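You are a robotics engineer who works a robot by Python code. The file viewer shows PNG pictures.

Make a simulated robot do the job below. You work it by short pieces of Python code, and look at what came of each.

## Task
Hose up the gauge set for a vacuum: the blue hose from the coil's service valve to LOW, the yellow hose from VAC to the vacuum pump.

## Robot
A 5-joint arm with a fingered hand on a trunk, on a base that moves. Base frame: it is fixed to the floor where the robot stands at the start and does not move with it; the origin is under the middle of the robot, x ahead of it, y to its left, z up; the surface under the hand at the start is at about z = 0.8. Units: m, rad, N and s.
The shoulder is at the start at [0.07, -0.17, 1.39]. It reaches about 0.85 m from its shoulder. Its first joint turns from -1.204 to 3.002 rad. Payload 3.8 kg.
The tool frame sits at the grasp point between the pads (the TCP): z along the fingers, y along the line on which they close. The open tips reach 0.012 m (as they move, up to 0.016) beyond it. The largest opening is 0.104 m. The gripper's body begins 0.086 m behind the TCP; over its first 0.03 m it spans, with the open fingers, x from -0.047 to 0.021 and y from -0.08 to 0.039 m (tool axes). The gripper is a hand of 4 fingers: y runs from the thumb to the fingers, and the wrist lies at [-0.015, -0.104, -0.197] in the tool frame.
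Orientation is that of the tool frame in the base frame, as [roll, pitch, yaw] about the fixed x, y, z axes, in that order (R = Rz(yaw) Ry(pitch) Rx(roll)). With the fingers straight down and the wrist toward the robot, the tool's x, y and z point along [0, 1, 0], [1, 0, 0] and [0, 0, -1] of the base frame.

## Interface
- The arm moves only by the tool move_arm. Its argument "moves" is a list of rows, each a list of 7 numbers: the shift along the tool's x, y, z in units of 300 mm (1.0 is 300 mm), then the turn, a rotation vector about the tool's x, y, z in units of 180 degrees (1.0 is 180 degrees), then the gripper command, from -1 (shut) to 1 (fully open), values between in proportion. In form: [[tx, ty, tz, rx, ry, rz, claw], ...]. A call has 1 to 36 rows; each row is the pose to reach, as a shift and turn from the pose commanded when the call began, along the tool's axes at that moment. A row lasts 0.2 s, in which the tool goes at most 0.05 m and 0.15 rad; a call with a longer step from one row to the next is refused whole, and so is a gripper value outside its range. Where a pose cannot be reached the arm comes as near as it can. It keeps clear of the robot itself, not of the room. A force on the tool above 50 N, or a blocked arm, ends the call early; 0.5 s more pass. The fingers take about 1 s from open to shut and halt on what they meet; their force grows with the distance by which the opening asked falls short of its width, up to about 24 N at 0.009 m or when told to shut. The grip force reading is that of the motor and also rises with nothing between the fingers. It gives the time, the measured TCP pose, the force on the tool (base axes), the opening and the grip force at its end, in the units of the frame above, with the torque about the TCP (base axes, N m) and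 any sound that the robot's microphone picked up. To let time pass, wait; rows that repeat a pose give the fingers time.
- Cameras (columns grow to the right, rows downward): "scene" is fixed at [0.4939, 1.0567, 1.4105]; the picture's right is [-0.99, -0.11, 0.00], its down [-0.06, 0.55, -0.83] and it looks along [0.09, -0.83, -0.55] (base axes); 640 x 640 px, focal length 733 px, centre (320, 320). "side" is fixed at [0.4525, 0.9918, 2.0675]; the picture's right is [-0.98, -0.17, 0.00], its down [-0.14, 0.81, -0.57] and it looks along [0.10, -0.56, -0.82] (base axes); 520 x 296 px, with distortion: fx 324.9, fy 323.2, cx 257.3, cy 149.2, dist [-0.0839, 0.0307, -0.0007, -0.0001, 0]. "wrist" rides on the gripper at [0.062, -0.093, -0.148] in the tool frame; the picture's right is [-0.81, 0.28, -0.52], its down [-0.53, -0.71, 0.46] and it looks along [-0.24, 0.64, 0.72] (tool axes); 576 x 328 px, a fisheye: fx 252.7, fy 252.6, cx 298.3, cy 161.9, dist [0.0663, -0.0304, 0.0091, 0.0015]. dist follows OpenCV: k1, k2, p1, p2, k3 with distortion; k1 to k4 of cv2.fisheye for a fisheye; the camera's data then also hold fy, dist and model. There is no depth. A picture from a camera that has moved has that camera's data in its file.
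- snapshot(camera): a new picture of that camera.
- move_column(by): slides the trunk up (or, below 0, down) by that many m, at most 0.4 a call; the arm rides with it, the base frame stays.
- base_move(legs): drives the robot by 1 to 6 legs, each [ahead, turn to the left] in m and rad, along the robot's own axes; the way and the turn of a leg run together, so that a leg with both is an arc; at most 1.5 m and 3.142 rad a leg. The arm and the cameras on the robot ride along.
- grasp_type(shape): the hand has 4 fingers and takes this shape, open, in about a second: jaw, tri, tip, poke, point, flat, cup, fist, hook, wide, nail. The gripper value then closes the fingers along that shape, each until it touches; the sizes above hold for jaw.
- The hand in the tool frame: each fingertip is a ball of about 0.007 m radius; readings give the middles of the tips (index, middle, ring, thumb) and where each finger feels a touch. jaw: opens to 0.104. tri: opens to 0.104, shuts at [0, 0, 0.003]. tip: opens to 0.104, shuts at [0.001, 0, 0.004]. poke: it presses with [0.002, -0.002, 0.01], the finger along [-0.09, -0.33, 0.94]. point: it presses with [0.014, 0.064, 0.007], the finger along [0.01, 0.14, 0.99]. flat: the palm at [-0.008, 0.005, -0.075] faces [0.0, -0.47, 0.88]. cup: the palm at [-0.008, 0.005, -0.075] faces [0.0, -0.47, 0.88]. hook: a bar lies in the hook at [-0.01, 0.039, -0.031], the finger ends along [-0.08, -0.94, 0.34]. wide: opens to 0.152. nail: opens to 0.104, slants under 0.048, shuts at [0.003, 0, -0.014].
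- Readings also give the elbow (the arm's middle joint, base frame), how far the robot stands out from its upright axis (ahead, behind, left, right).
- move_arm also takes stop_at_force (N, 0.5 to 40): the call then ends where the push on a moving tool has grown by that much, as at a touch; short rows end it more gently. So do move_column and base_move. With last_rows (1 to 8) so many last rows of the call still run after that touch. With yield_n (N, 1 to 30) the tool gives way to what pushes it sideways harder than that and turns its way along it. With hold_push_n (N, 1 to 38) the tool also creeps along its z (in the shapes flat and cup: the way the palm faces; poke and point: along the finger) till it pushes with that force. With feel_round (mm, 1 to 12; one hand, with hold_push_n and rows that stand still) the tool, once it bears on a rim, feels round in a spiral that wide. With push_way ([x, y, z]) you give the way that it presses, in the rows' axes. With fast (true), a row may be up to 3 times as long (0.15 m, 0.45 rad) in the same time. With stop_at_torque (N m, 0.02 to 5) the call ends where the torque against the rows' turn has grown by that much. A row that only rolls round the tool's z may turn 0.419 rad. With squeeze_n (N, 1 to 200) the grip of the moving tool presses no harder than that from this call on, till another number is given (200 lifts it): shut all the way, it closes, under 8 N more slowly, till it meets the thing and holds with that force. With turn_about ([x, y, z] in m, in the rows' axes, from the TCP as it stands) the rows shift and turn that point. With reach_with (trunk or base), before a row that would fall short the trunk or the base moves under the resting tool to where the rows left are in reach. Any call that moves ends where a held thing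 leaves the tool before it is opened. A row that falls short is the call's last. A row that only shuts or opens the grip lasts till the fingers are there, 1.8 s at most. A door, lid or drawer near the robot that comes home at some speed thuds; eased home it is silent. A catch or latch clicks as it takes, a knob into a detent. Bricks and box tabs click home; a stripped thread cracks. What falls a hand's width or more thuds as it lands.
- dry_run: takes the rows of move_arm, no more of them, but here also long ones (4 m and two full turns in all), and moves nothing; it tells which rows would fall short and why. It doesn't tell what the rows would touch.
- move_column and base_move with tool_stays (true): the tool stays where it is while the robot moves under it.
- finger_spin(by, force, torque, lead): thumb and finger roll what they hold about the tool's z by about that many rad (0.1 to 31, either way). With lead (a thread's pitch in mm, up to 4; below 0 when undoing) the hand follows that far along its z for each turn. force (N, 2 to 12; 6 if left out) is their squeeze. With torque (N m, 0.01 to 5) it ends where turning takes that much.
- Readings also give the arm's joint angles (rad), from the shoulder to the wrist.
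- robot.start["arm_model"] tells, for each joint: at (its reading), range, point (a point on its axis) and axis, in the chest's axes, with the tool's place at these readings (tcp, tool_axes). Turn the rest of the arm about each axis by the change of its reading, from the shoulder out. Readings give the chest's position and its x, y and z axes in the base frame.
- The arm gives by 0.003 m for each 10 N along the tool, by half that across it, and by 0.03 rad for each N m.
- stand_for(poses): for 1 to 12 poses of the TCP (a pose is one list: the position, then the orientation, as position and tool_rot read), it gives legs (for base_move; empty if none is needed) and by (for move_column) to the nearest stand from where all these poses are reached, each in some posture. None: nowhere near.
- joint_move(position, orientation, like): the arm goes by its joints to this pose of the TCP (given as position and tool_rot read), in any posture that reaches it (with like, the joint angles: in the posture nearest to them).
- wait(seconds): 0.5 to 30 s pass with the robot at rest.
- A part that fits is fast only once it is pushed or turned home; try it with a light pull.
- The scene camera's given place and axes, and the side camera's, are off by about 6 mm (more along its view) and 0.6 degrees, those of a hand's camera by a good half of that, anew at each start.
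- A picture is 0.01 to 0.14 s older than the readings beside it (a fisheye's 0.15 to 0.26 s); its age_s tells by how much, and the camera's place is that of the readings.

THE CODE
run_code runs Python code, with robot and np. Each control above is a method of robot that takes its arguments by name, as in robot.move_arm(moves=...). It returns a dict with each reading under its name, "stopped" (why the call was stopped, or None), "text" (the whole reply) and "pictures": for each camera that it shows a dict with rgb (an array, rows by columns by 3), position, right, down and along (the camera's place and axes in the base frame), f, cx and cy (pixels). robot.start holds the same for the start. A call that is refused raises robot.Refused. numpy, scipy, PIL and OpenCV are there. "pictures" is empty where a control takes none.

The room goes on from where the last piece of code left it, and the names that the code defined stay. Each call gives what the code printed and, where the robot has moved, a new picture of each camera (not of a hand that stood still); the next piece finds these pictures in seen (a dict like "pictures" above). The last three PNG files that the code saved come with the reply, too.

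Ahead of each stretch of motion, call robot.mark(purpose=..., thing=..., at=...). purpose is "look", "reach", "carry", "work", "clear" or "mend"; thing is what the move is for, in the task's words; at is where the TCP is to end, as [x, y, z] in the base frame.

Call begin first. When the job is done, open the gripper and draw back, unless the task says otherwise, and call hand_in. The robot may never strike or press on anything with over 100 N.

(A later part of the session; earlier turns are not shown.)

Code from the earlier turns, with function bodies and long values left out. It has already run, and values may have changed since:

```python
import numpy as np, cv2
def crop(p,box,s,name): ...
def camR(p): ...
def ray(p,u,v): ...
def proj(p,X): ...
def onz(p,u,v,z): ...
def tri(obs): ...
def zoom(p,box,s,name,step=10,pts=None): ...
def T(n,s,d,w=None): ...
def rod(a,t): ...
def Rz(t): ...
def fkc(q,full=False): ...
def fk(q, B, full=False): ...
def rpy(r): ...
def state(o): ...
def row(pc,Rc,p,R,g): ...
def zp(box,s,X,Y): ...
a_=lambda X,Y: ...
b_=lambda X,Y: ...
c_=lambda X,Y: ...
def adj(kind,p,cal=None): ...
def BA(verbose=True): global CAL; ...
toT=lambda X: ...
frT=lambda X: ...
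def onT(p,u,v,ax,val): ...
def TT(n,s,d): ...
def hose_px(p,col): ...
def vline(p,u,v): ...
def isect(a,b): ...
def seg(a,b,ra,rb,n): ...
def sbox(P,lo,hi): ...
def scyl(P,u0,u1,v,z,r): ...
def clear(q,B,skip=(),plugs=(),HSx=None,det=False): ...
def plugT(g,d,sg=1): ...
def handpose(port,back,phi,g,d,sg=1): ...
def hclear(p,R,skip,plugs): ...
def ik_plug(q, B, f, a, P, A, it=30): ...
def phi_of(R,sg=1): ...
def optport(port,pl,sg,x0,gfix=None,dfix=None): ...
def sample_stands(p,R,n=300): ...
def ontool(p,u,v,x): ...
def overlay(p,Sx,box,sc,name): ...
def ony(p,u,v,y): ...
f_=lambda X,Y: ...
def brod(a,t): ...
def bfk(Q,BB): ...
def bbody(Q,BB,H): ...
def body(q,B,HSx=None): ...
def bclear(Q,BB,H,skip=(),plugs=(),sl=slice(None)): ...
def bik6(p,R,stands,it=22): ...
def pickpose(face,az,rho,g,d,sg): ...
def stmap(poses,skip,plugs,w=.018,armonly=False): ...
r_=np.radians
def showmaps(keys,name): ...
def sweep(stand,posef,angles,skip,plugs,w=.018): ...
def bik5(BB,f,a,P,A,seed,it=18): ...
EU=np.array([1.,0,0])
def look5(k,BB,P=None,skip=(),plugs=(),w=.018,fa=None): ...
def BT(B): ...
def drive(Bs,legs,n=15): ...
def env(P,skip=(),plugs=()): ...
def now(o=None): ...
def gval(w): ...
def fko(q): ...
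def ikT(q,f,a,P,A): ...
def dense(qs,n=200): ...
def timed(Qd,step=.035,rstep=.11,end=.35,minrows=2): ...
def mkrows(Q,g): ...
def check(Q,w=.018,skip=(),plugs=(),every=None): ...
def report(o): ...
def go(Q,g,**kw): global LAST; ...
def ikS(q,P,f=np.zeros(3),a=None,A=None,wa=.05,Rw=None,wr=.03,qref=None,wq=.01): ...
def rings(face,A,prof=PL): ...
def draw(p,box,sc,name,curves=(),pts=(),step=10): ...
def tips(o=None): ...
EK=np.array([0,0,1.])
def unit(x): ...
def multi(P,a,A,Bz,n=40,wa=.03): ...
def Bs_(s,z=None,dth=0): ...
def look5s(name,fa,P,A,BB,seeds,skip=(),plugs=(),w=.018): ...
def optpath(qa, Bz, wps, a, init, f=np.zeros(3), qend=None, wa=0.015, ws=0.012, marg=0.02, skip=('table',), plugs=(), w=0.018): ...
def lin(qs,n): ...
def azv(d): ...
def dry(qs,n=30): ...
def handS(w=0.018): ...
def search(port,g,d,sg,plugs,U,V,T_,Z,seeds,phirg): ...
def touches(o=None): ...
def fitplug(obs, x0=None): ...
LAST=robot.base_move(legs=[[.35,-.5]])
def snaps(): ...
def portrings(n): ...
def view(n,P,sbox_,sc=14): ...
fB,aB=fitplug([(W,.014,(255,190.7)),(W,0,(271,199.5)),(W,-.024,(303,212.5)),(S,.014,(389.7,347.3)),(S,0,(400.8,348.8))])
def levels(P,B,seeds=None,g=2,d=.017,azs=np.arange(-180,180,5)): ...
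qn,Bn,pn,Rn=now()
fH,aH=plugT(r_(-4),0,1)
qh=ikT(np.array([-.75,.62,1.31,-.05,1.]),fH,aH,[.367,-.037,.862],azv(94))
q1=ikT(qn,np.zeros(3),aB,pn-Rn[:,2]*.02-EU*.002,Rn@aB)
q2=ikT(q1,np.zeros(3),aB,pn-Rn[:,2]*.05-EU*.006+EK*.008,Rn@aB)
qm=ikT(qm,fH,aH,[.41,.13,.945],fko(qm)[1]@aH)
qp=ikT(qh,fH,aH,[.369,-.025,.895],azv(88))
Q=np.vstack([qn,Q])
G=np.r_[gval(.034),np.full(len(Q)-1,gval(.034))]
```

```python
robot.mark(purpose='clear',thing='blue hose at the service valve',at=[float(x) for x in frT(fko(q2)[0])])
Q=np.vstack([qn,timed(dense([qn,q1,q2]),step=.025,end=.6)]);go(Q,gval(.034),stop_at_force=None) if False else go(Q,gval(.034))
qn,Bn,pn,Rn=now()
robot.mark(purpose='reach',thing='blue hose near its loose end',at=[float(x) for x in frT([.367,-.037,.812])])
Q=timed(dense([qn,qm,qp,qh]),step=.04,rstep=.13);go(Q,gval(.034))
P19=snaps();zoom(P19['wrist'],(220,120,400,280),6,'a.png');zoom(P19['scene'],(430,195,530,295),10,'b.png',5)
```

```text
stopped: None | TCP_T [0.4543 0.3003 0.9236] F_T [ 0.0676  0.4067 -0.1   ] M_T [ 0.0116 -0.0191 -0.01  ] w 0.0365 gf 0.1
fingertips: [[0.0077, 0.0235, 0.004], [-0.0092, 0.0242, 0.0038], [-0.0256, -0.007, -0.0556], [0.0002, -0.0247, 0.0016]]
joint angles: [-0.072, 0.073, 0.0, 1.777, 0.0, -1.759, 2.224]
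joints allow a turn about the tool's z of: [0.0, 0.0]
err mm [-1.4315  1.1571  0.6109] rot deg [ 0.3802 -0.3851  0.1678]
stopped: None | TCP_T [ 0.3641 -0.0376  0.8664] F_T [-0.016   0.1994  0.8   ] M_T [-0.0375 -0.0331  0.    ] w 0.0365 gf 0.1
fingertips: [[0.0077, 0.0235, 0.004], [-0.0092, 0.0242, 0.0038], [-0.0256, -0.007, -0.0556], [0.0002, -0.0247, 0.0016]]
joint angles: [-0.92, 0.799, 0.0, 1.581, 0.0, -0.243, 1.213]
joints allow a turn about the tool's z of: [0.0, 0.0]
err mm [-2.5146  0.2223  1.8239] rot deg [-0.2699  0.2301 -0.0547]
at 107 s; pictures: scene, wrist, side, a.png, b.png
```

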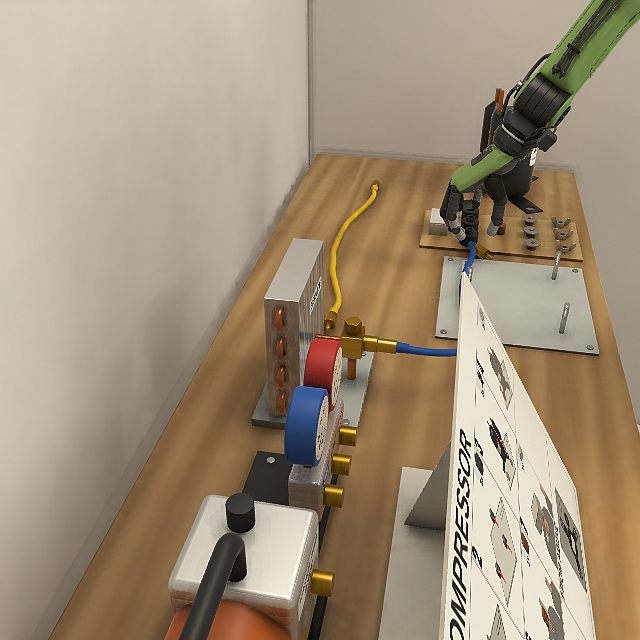

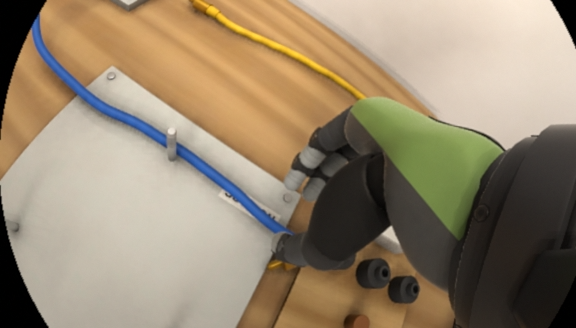

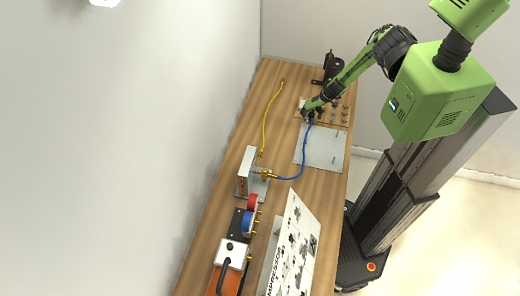

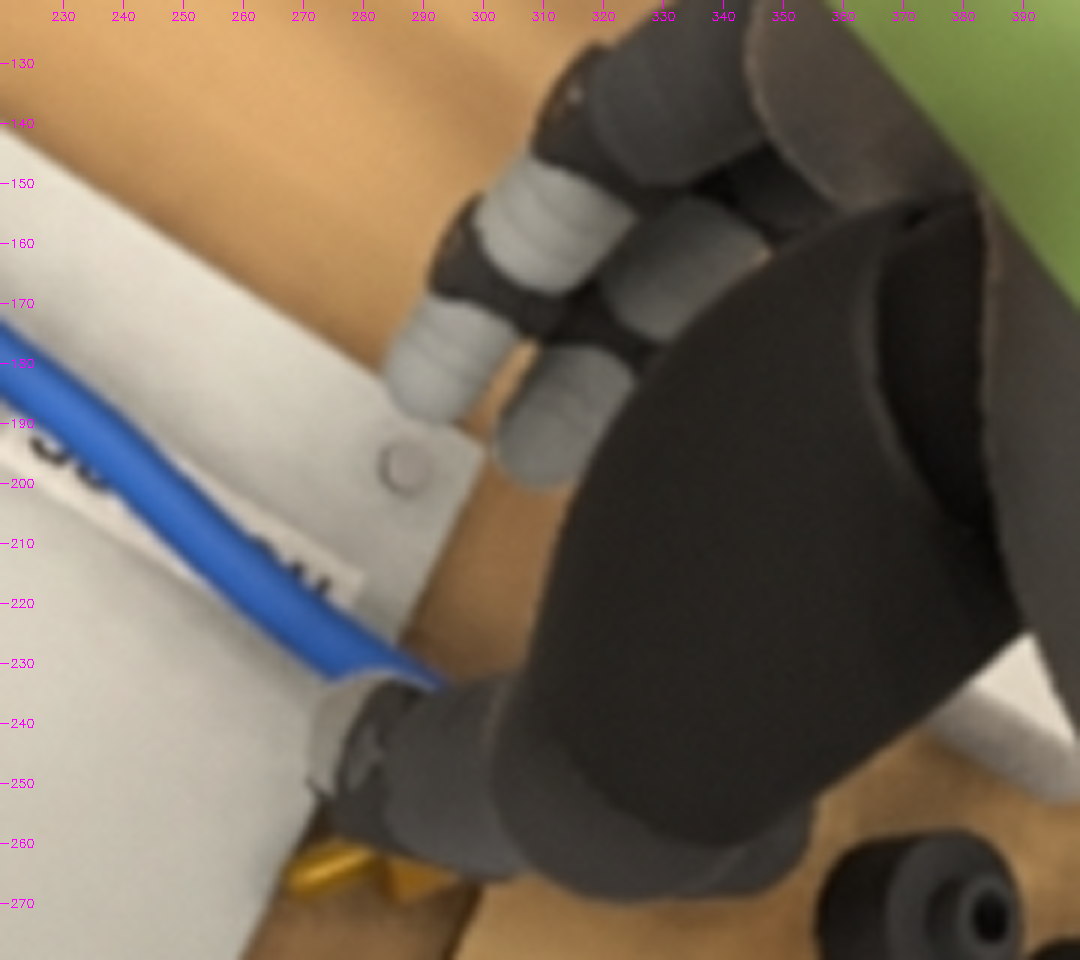

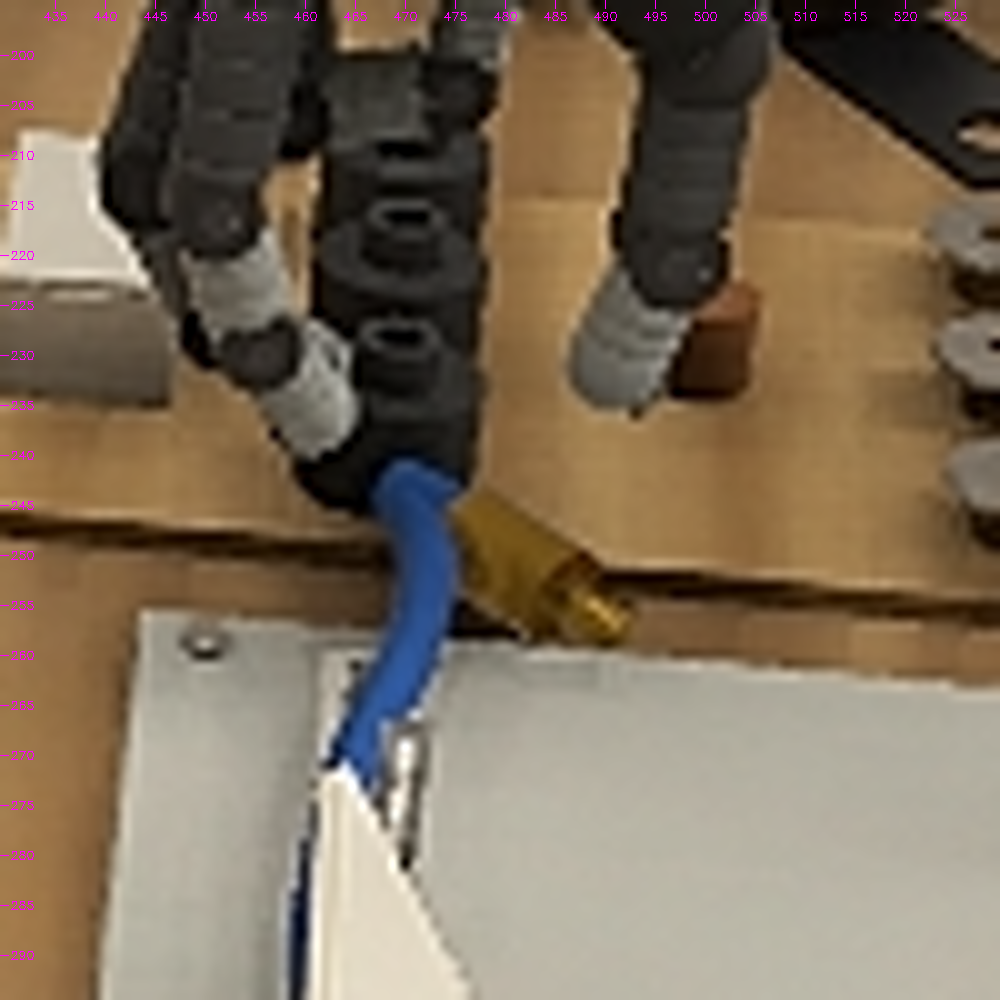

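```python
S=adj('S',P19['scene']);W=adj('W',P19['wrist']);D=adj('D',P19['side'])
sc=np.array([(470.5,244),(472,250),(471.8,254),(471,258),(468.7,263),(465,269),(463,273)])
for uv in [(220,179),(240,195),(260,213.5),(277,227)]:
    best=[]
    for z in np.arange(.805,.835,.0005):
        X=onT(W,*uv,2,z);p=proj(S,frT(X));best.append((abs(p[0]-np.interp(p[1],sc[:,1],sc[:,0])),z,X,p))
    b=min(best,key=lambda b:b[0]);print(uv,np.round(b[2],4),np.round(b[3],1),round(b[0],2),'| at .81',np.round(onT(W,*uv,2,.81),4))
print('nipple tip',toT(tri([(W,268.5,267),(S,491.3,257)])[0]),tri([(W,268.5,267),(S,491.3,257)])[1])
print('plate corner',toT(tri([(W,300,194),(S,443.7,255.5)])[0]),tri([(W,300,194),(S,443.7,255.5)])[1])
print('stud top',toT(tri([(W,171.5,131),(S,470.2,268.3)])[0]))
print(tips())
zoom(P19['side'],(260,100,350,190),10,'a.png',5)
```

```text
(220, 179) [0.3761 0.0222 0.813 ] [462.9 274.3] 0.07 | at .81 [0.3773 0.0224 0.81  ]
(240, 195) [0.366  0.0004 0.8345] [471. 257.] 0.15 | at .81 [ 0.3749 -0.0007  0.81  ]
(260, 213.5) [ 0.3647 -0.0225  0.826 ] [471.5 255.1] 0.04 | at .81 [ 0.3702 -0.025   0.81  ]
(277, 227) [ 0.3641 -0.0423  0.821 ] [471.9 252.3] 0.02 | at .81 [ 0.3677 -0.045   0.81  ]
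nipple tip [ 0.3309 -0.0547  0.8089] [array([-0.6,  0.7]), array([-0.5, -0.1])]
plate corner [ 0.4113 -0.0517  0.8053] [array([-0.6,  0.6]), array([-0.4, -0.3])]
stud top [0.369  0.0714 0.8531]
[[ 0.3863 -0.0281  0.8598]
 [ 0.388  -0.0449  0.8588]
 [ 0.3664 -0.0667  0.9207]
 [ 0.3394 -0.039   0.8682]]
at 107 s; pictures: a.png
```

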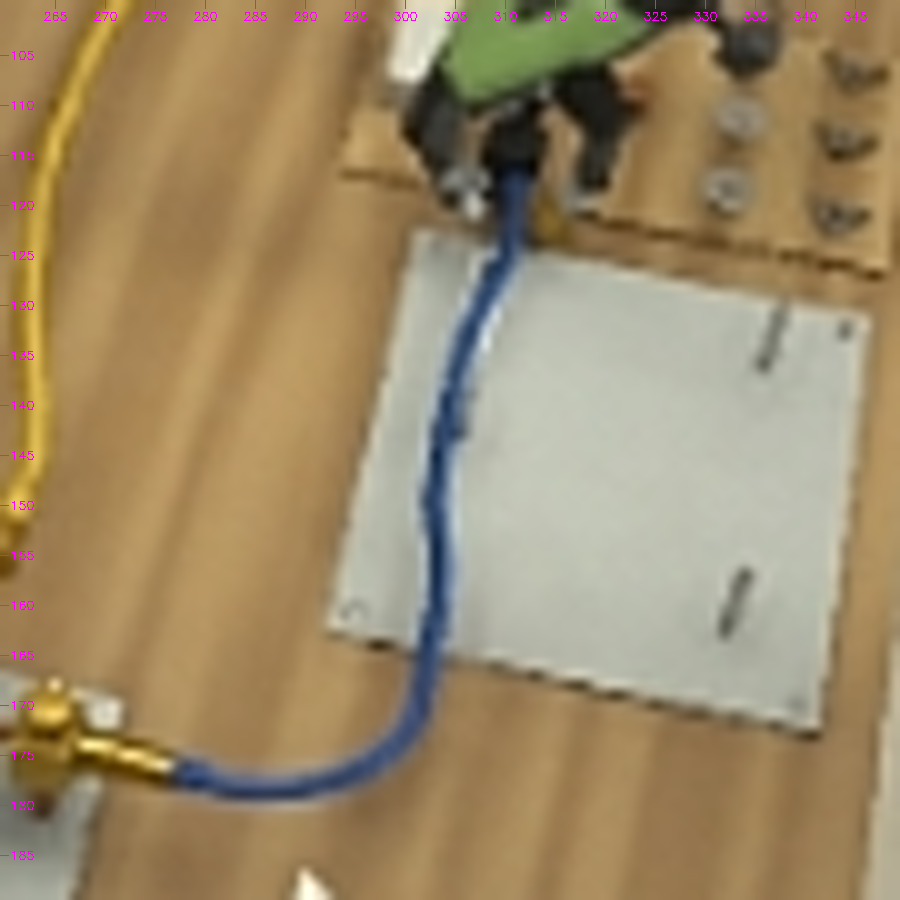

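```python
qn,Bn,pn,Rn=now()
qa=ikT(qn,fH,aH,[.3675,-.035,.835],azv(91));qb=ikT(qa,fH,aH,[.3675,-.035,.8115],azv(90))
p,R=fko(qb);print(np.round(R,2));print([np.round(p+R@np.array(t),4) for t in LAST['fingertips']])
Q=timed(dense([qn,qa,qb]),step=.012,end=.5);print(len(Q))
go(Q,gval(.034),stop_at_force=3);print(tips())
P20=snaps();zoom(P20['wrist'],(220,120,400,280),6,'a.png');zoom(P20['scene'],(440,215,510,285),12,'b.png',5)
```

```text
[[ 0.01  1.   -0.09]
 [ 1.   -0.    0.07]
 [ 0.07 -0.09 -0.99]]
[array([ 0.3909, -0.0272,  0.8089]), array([ 0.3915, -0.0441,  0.8079]), array([ 0.3656, -0.0646,  0.8686]), array([ 0.343 , -0.0349,  0.8151])]
6
stopped: stopped in row 6: the force on the tool changed by as much as was asked; the commanded pose now lies on the row's line, as far along as the tool got | TCP_T [ 0.3711 -0.0348  0.8199] F_T [-0.9246 -0.9773  4.7   ] M_T [-0.0809 -0.1169 -0.02  ] w 0.0336 gf 0.1
fingertips: [[0.0077, 0.0235, 0.004], [-0.0079, 0.0222, 0.0031], [-0.0256, -0.007, -0.0556], [-0.0002, -0.0244, 0.0031]]
touch: [-, [-0.0089, 0.025, 0.0086], -, -]
joint angles: [-0.757, 0.642, 0.0, 1.368, 0.0, -0.154, 1.087]
joints allow a turn about the tool's z of: [0.0, 0.0]
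stopped in row 6: the force on the tool changed by as much as was asked; the commanded pose now lies on the row's line, as far along as the tool got
err mm [3.3156 0.4577 5.4192] rot deg [-0.1452  0.0083  0.3283]
[[ 0.3941 -0.0267  0.8143]
 [ 0.3929 -0.0423  0.8143]
 [ 0.3691 -0.064   0.8741]
 [ 0.3465 -0.0349  0.819 ]]
at 110 s; pictures: scene, wrist, side, a.png, b.png
```

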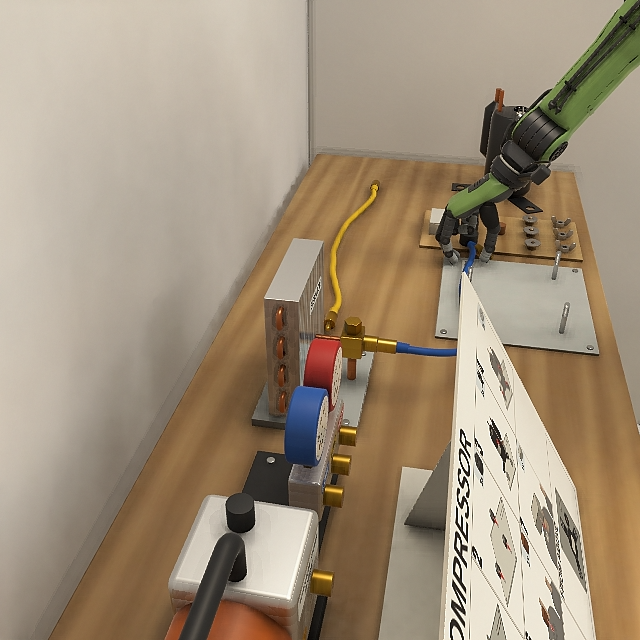

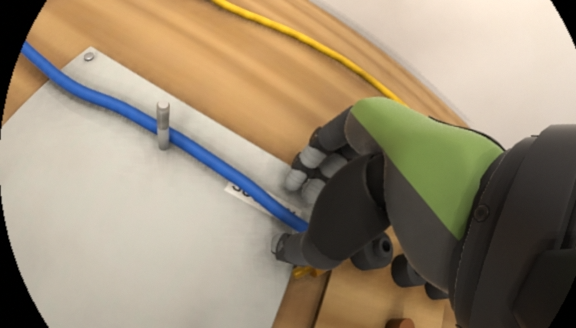

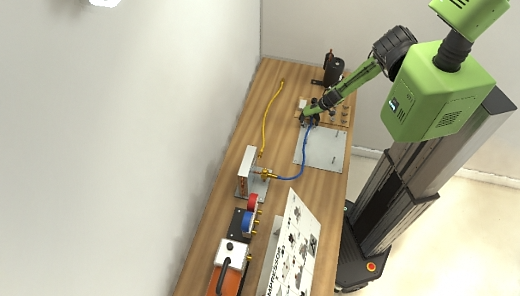

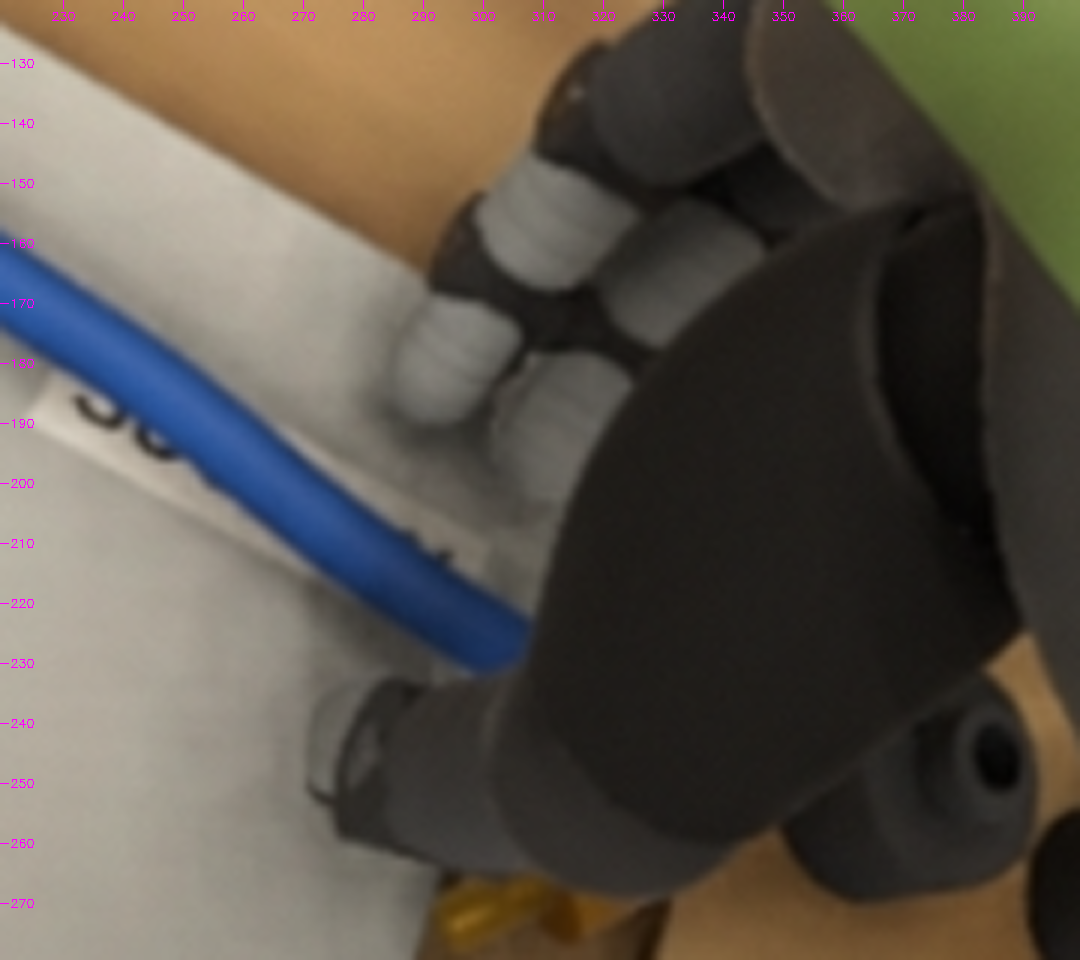

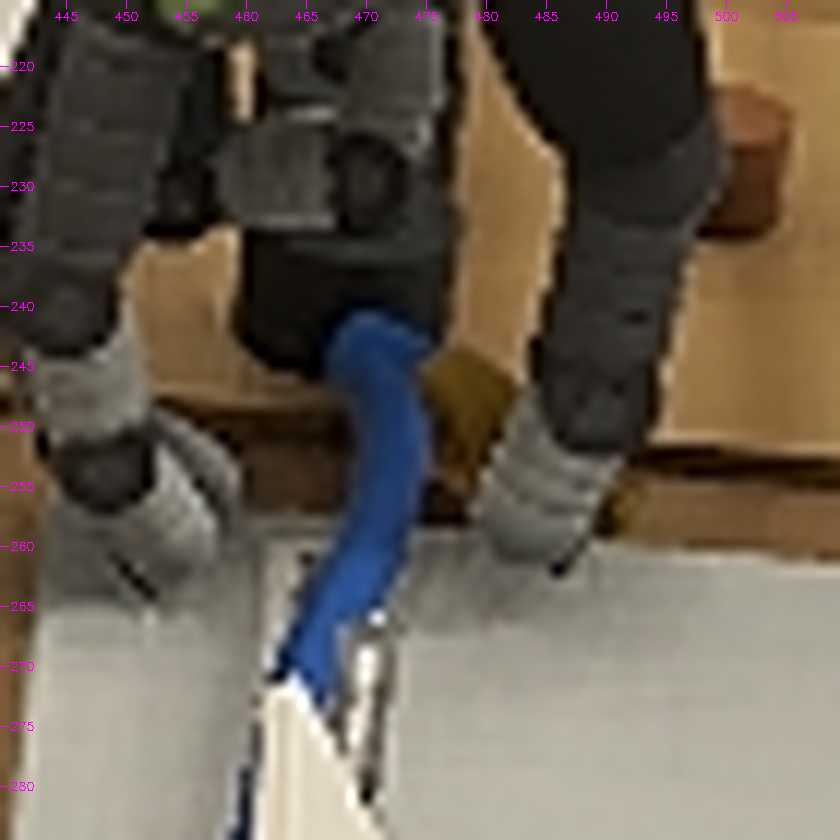

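```python
W0=adj('W',P19['wrist']);W1=adj('W',P20['wrist'])
c0=np.array([(220,179),(240,195),(260,213.5),(277,227),(290,236)])
for uv in [(240,177.5),(260,192),(280,208),(300,223)]:
    best=[]
    for z in np.arange(.805,.835,.0005):
        X=onT(W1,*uv,2,z);p=proj(W0,frT(X));best.append((abs(p[1]-np.interp(p[0],c0[:,0],c0[:,1])),z,X,p))
    b=min(best,key=lambda b:b[0]);print(uv,np.round(b[2],4),np.round(b[3],1),round(b[0],2))
print('tip',toT(tri([(W0,268.5,267),(W1,293.5,274)])[0]))
```

```text
(240, 177.5) [0.3699 0.0095 0.8265] [231.2 187.9] 0.01
(260, 192) [ 0.3667 -0.0065  0.829 ] [246.  200.5] 0.01
(280, 208) [ 0.3634 -0.023   0.8295] [261.  214.3] 0.02
(300, 223) [ 0.3629 -0.0415  0.8245] [277.1 227.1] 0.02
tip [ 0.3301 -0.0523  0.8179]
at 110 s; pictures: none, as the robot has not moved
```

```python
qn,Bn,pn,Rn=now()
q1=ikT(qn,np.zeros(3),aH,pn+[-.004,0,-.001],Rn@aH)
Q=np.array([.5*(qn+q1),q1,q1]);go(Q,[gval(.026),gval(.018),-1],squeeze_n=10);print(tips())
P21=snaps();zoom(P21['wrist'],(220,120,400,280),6,'a.png');zoom(P21['scene'],(440,215,510,285),12,'b.png',5)
```

```text
stopped: None | TCP_T [ 0.3693 -0.0354  0.8182] F_T [ 3.9321 -1.4894  7.8   ] M_T [-0.0973 -0.0379  0.01  ] w 0.0 gf 8.0
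fingertips: [[0.0101, 0.0073, 0.0053], [-0.0081, 0.0054, 0.0057], [-0.0256, -0.007, -0.0556], [0.001, -0.0156, 0.0053]]
touch: [-, [-0.0116, 0.0038, 0.013], -, -]
joint angles: [-0.763, 0.642, 0.0, 1.374, 0.0, -0.155, 1.087]
joints allow a turn about the tool's z of: [0.0, 0.0]
err mm [ 2.2459 -0.6427 -0.7   ] rot deg [ 0.0591 -0.2081  0.119 ]
[[ 0.3761 -0.0249  0.813 ]
 [ 0.3742 -0.043   0.8115]
 [ 0.3674 -0.0647  0.8723]
 [ 0.3533 -0.0342  0.8144]]
at 112 s; pictures: scene, wrist, side, a.png, b.png
```

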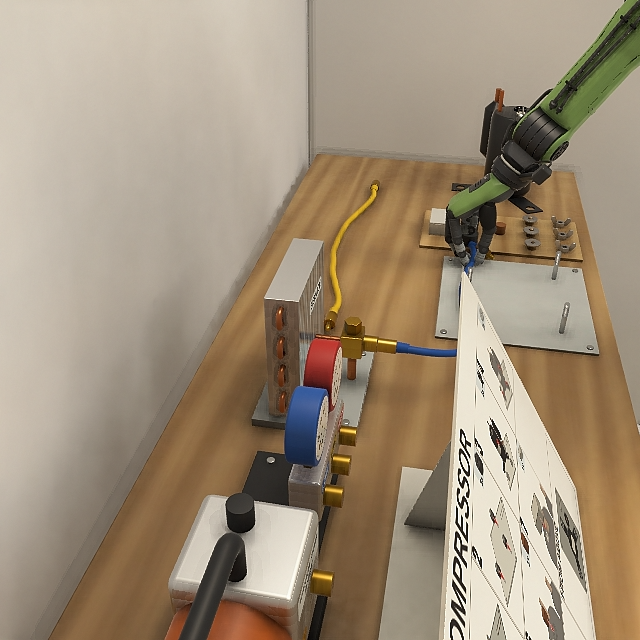

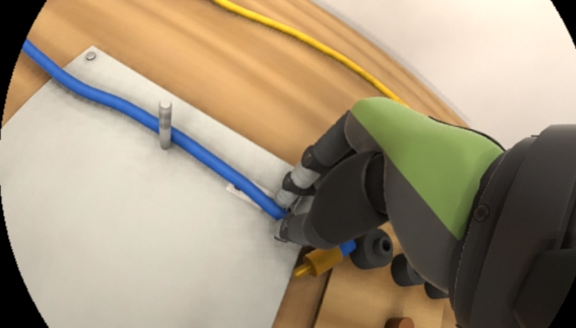

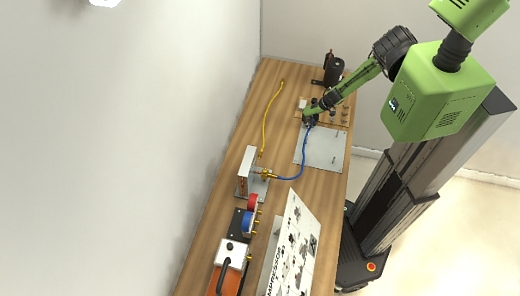

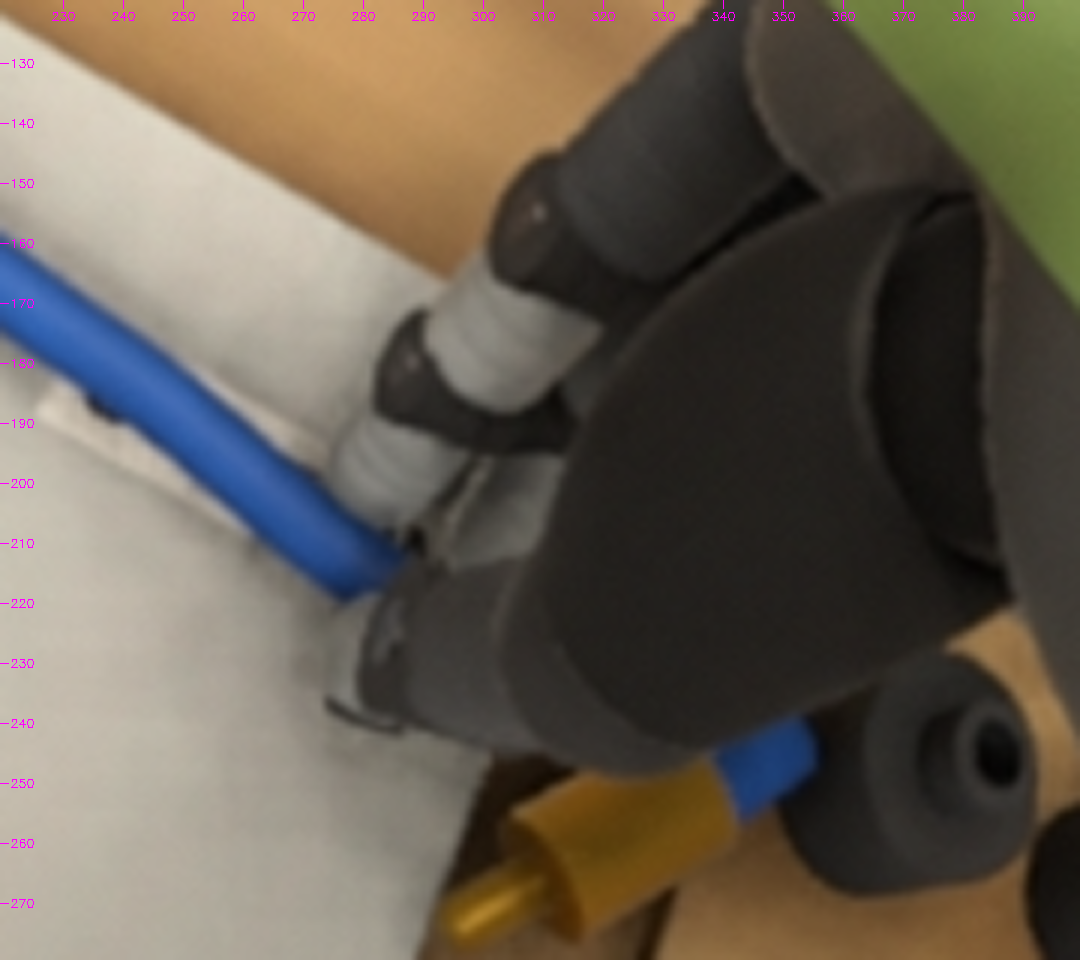

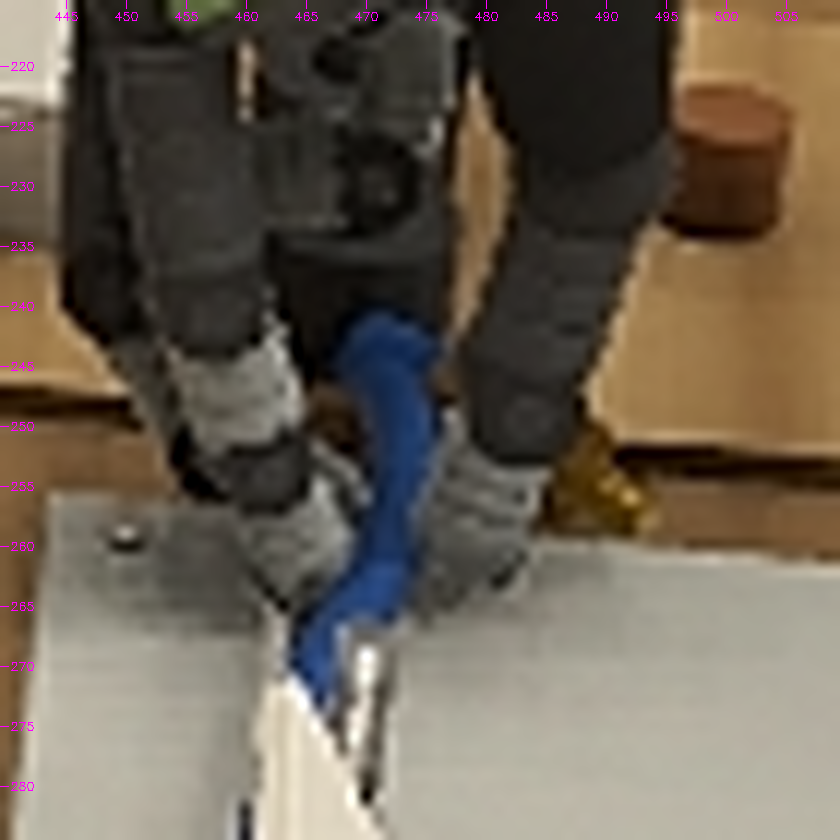

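```python
qn,Bn,pn,Rn=now()
robot.mark(purpose='carry',thing='loose end of the blue hose to the open bench',at=[float(x) for x in frT([.42,.03,.815])])
qs=[ikT(qn,np.zeros(3),aH,pn+d,Rn@aH) for d in ([0,0,.001],[0,0,.002],[0,0,.003],[0,.001,.006],[0,.002,.011],[0.001,.004,.017])]
go(np.array(qs),-1);print(tips())
P22=snaps();zoom(P22['wrist'],(220,120,400,300),6,'a.png');zoom(P22['scene'],(440,215,510,285),12,'b.png',5)
```

```text
stopped: None | TCP_T [ 0.3677 -0.0322  0.8324] F_T [ 0.9338 -1.6304 -0.9   ] M_T [-0.1013  0.0119 -0.04  ] w 0.0 gf 9.7
fingertips: [[0.0086, 0.0084, 0.0051], [-0.0084, 0.0073, 0.0044], [-0.0241, -0.0049, -0.0667], [0.0009, -0.0128, 0.0051]]
joint angles: [-0.808, 0.675, 0.0, 1.464, 0.0, -0.225, 1.131]
joints allow a turn about the tool's z of: [0.0, 0.0]
err mm [-2.6601 -0.8229 -2.8   ] rot deg [-0.1649  0.3754 -0.3147]
[[ 0.3755 -0.0233  0.827 ]
 [ 0.3744 -0.0403  0.8267]
 [ 0.3701 -0.0606  0.8975]
 [ 0.3544 -0.031   0.8288]]
at 113 s; pictures: scene, wrist, side, a.png, b.png
```

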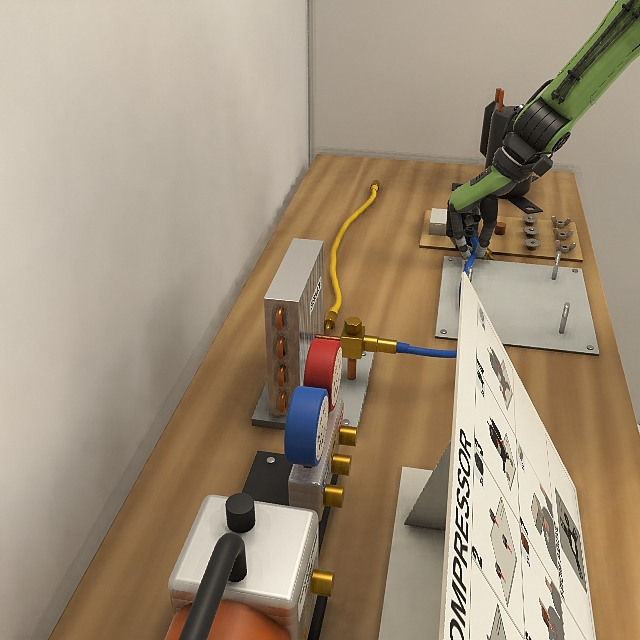

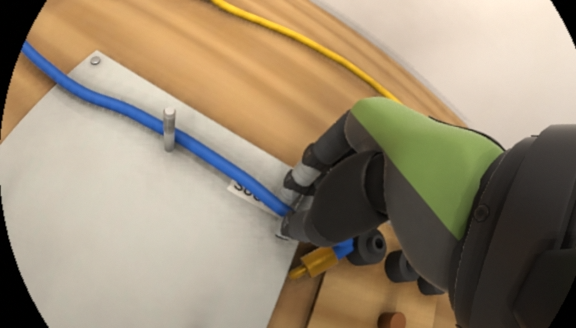

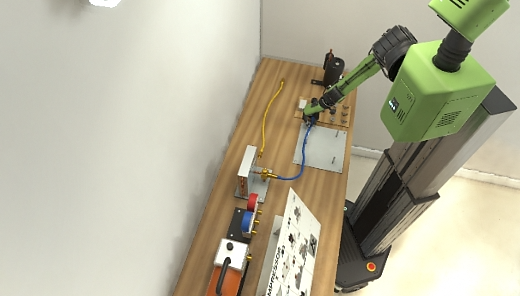

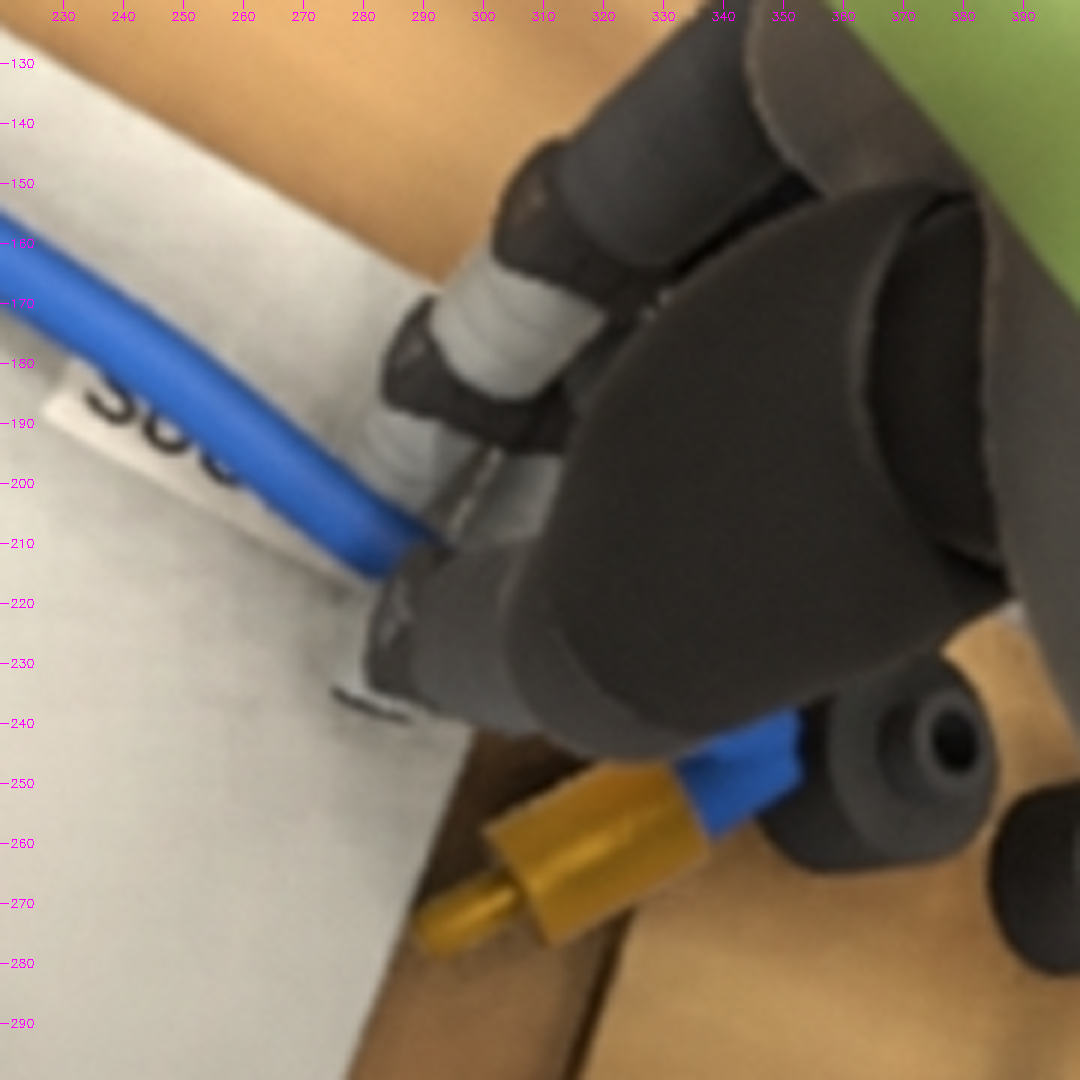

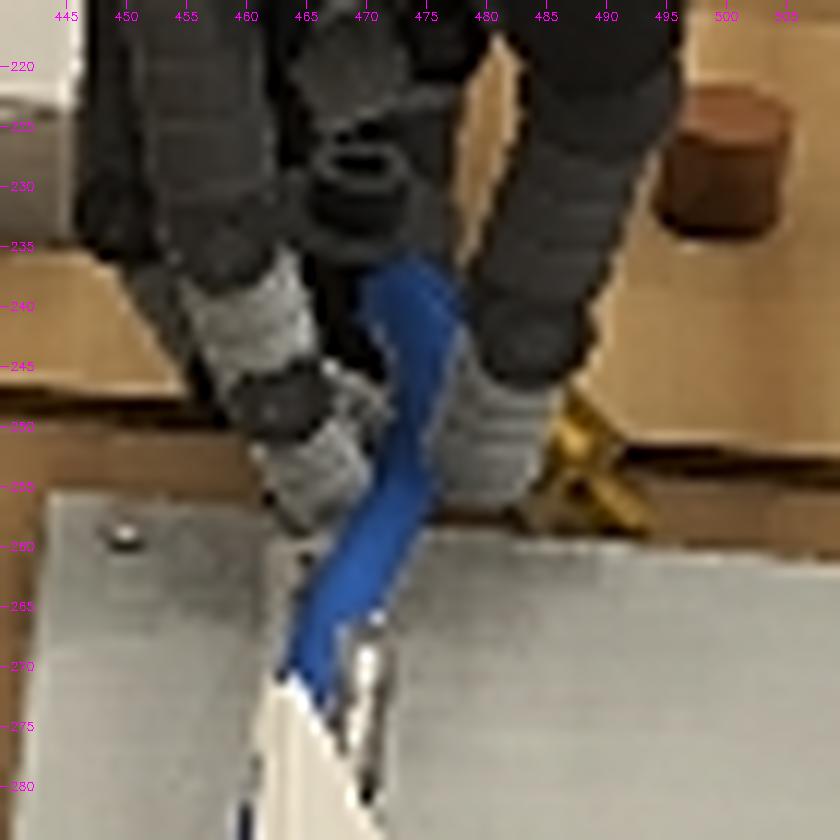

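```python
qn,Bn,pn,Rn=now()
fJ=np.array([-.053,-.005,.002]);aX=np.array([1.,0,0]);print(pn+Rn@fJ,Rn@aX)
def el(az,e): return azv(az)*np.cos(r_(e))+EK*np.sin(r_(e))
wp=[([.367,-.072,.858],91,2),([.39,-.058,.876],93,0),([.45,-.038,.876],99,0),([.498,-.026,.872],103,0),([.503,-.025,.858],104,0),([.489,-.021,.847],105,0),([.467,-.016,.833],106,0),([.452,-.012,.820],107,1),([.445,-.010,.8125],107,2)]
qs=[qn]
for P,az,e in wp:
    qs.append(ikT(qs[-1],fJ,aX,P,el(az,e)));p,R=fko(qs[-1]);print(np.round(qs[-1],2),np.round(p,3),'y',np.round(R[:,1],2),clear(qs[-1],Bn,('studs',),('valve',),handS(.01),True)[:2],np.round([(p+R@np.array(t))[2] for t in LAST['fingertips']],4))
Q1=timed(dense(qs[:5]),step=.022,end=.35);Q2=timed(dense(qs[4:]),step=.012,end=.4);print(len(Q1),len(Q2))
print(robot.dry_run(moves=mkrows(np.vstack([Q1,Q2]),-1))['text'])
```

```text
[ 0.3622 -0.085   0.8275] [0.0055 0.9979 0.065 ]
[-0.87  0.75  1.63 -0.37  1.18] [ 0.371 -0.019  0.861] y [ 0.99  0.02 -0.14] [(0.0497, 'table', 9), (0.0544, 'tray', 29)] [0.8553 0.8555 0.927  0.8579]
[-0.86  0.78  1.71 -0.46  1.16] [ 0.392 -0.005  0.877] y [ 0.99  0.05 -0.12] [(0.0664, 'table', 0), (0.0745, 'tray', 9)] [0.8713 0.8722 0.9442 0.8738]
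[-0.73  0.75  1.63 -0.37  1.02] [0.447 0.015 0.878] y [ 0.99  0.16 -0.  ] [(0.0683, 'table', 0), (0.0948, 'tray', 9)] [0.8728 0.8735 0.9447 0.8729]
[-0.62  0.72  1.51 -0.24  0.91] [0.491 0.027 0.875] y [0.97 0.22 0.1 ] [(0.0637, 'table', 18), (0.1099, 'tray', 30)] [0.8703 0.8709 0.9403 0.8681]
[-0.57  0.67  1.43 -0.16  0.84] [0.495 0.028 0.861] y [0.96 0.24 0.13] [(0.0496, 'table', 18), (0.1037, 'tray', 30)] [0.8567 0.8572 0.9261 0.8539]
[-0.58  0.64  1.41 -0.13  0.8 ] [0.48  0.031 0.85 ] y [0.96 0.26 0.12] [(0.0386, 'table', 18), (0.0973, 'tray', 30)] [0.8456 0.8461 0.9152 0.843 ]
[-0.59  0.6   1.39 -0.11  0.75] [0.457 0.036 0.836] y [0.96 0.27 0.11] [(0.0247, 'table', 18), (0.0935, 'tray', 30)] [0.8314 0.8319 0.9013 0.8291]
[-0.59  0.56  1.35 -0.04  0.71] [0.441 0.04  0.824] y [0.95 0.29 0.12] [(0.0125, 'table', 18), (0.0931, 'tray', 30)] [0.8196 0.8199 0.8887 0.8169]
[-0.59  0.54  1.31  0.01  0.71] [0.434 0.042 0.817] y [0.95 0.29 0.13] [(0.0059, 'table', 18), (0.0932, 'tray', 30)] [0.8133 0.8133 0.8816 0.8103]
10 10
every row is in reach
fingertips at the last pose, as now bent (base frame): [[0.442, 0.018, 0.816], [0.444, 0.0, 0.815], [0.427, -0.022, 0.884], [0.423, 0.006, 0.813]]
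at 113 s; pictures: scene, wrist, side
```

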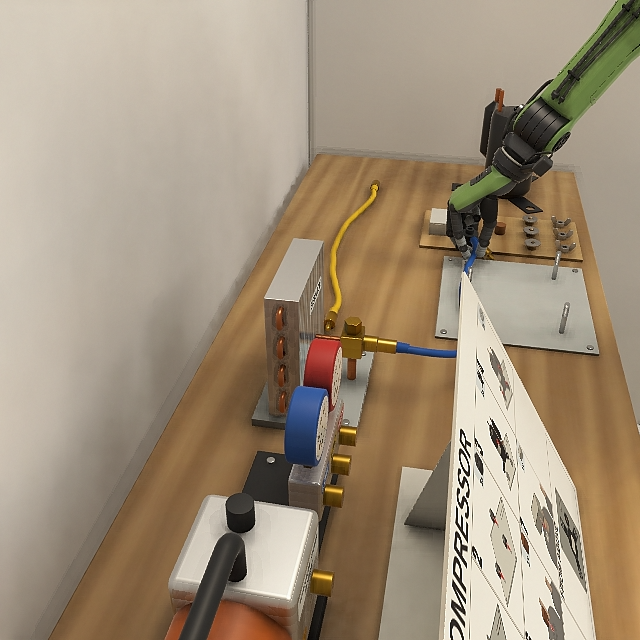

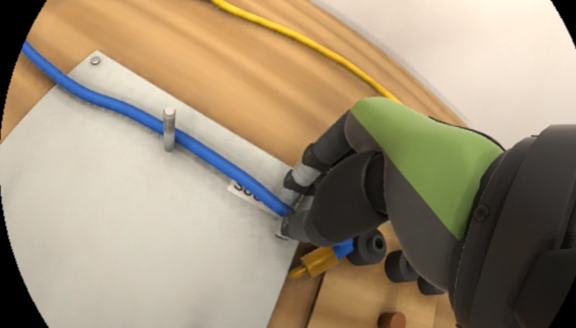

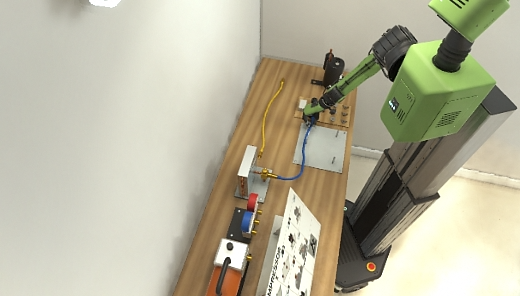

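```python
q4=ikT(qs[4],fJ,aX,[.505,-.025,.868],el(104,0))
Q1=timed(dense(qs[:4]+[q4]),step=.018,end=.3);go(Q1,-1)
P23=snaps();zoom(P23['wrist'],(220,120,420,328),5,'a.png');zoom(P23['scene'],(350,195,490,320),7,'b.png',5)
```

```text
stopped: None | TCP_T [0.4944 0.0281 0.8732] F_T [-1.4585 -1.8228 -0.1   ] M_T [-0.0455  0.0666  0.12  ] w 0.0 gf 10.0
fingertips: [[0.007, -0.0031, 0.0015], [-0.0081, 0.0089, 0.0042], [-0.0251, -0.0038, -0.0661], [-0.0006, -0.0131, 0.0052]]
joint angles: [-0.602, 0.714, 0.0, 1.482, 0.0, -0.194, 0.885]
joints allow a turn about the tool's z of: [0.0, 0.0]
err mm [-2.3119  0.5789  2.5879] rot deg [-0.0874  0.113   0.18  ]
at 119 s; pictures: scene, wrist, side, a.png, b.png
```

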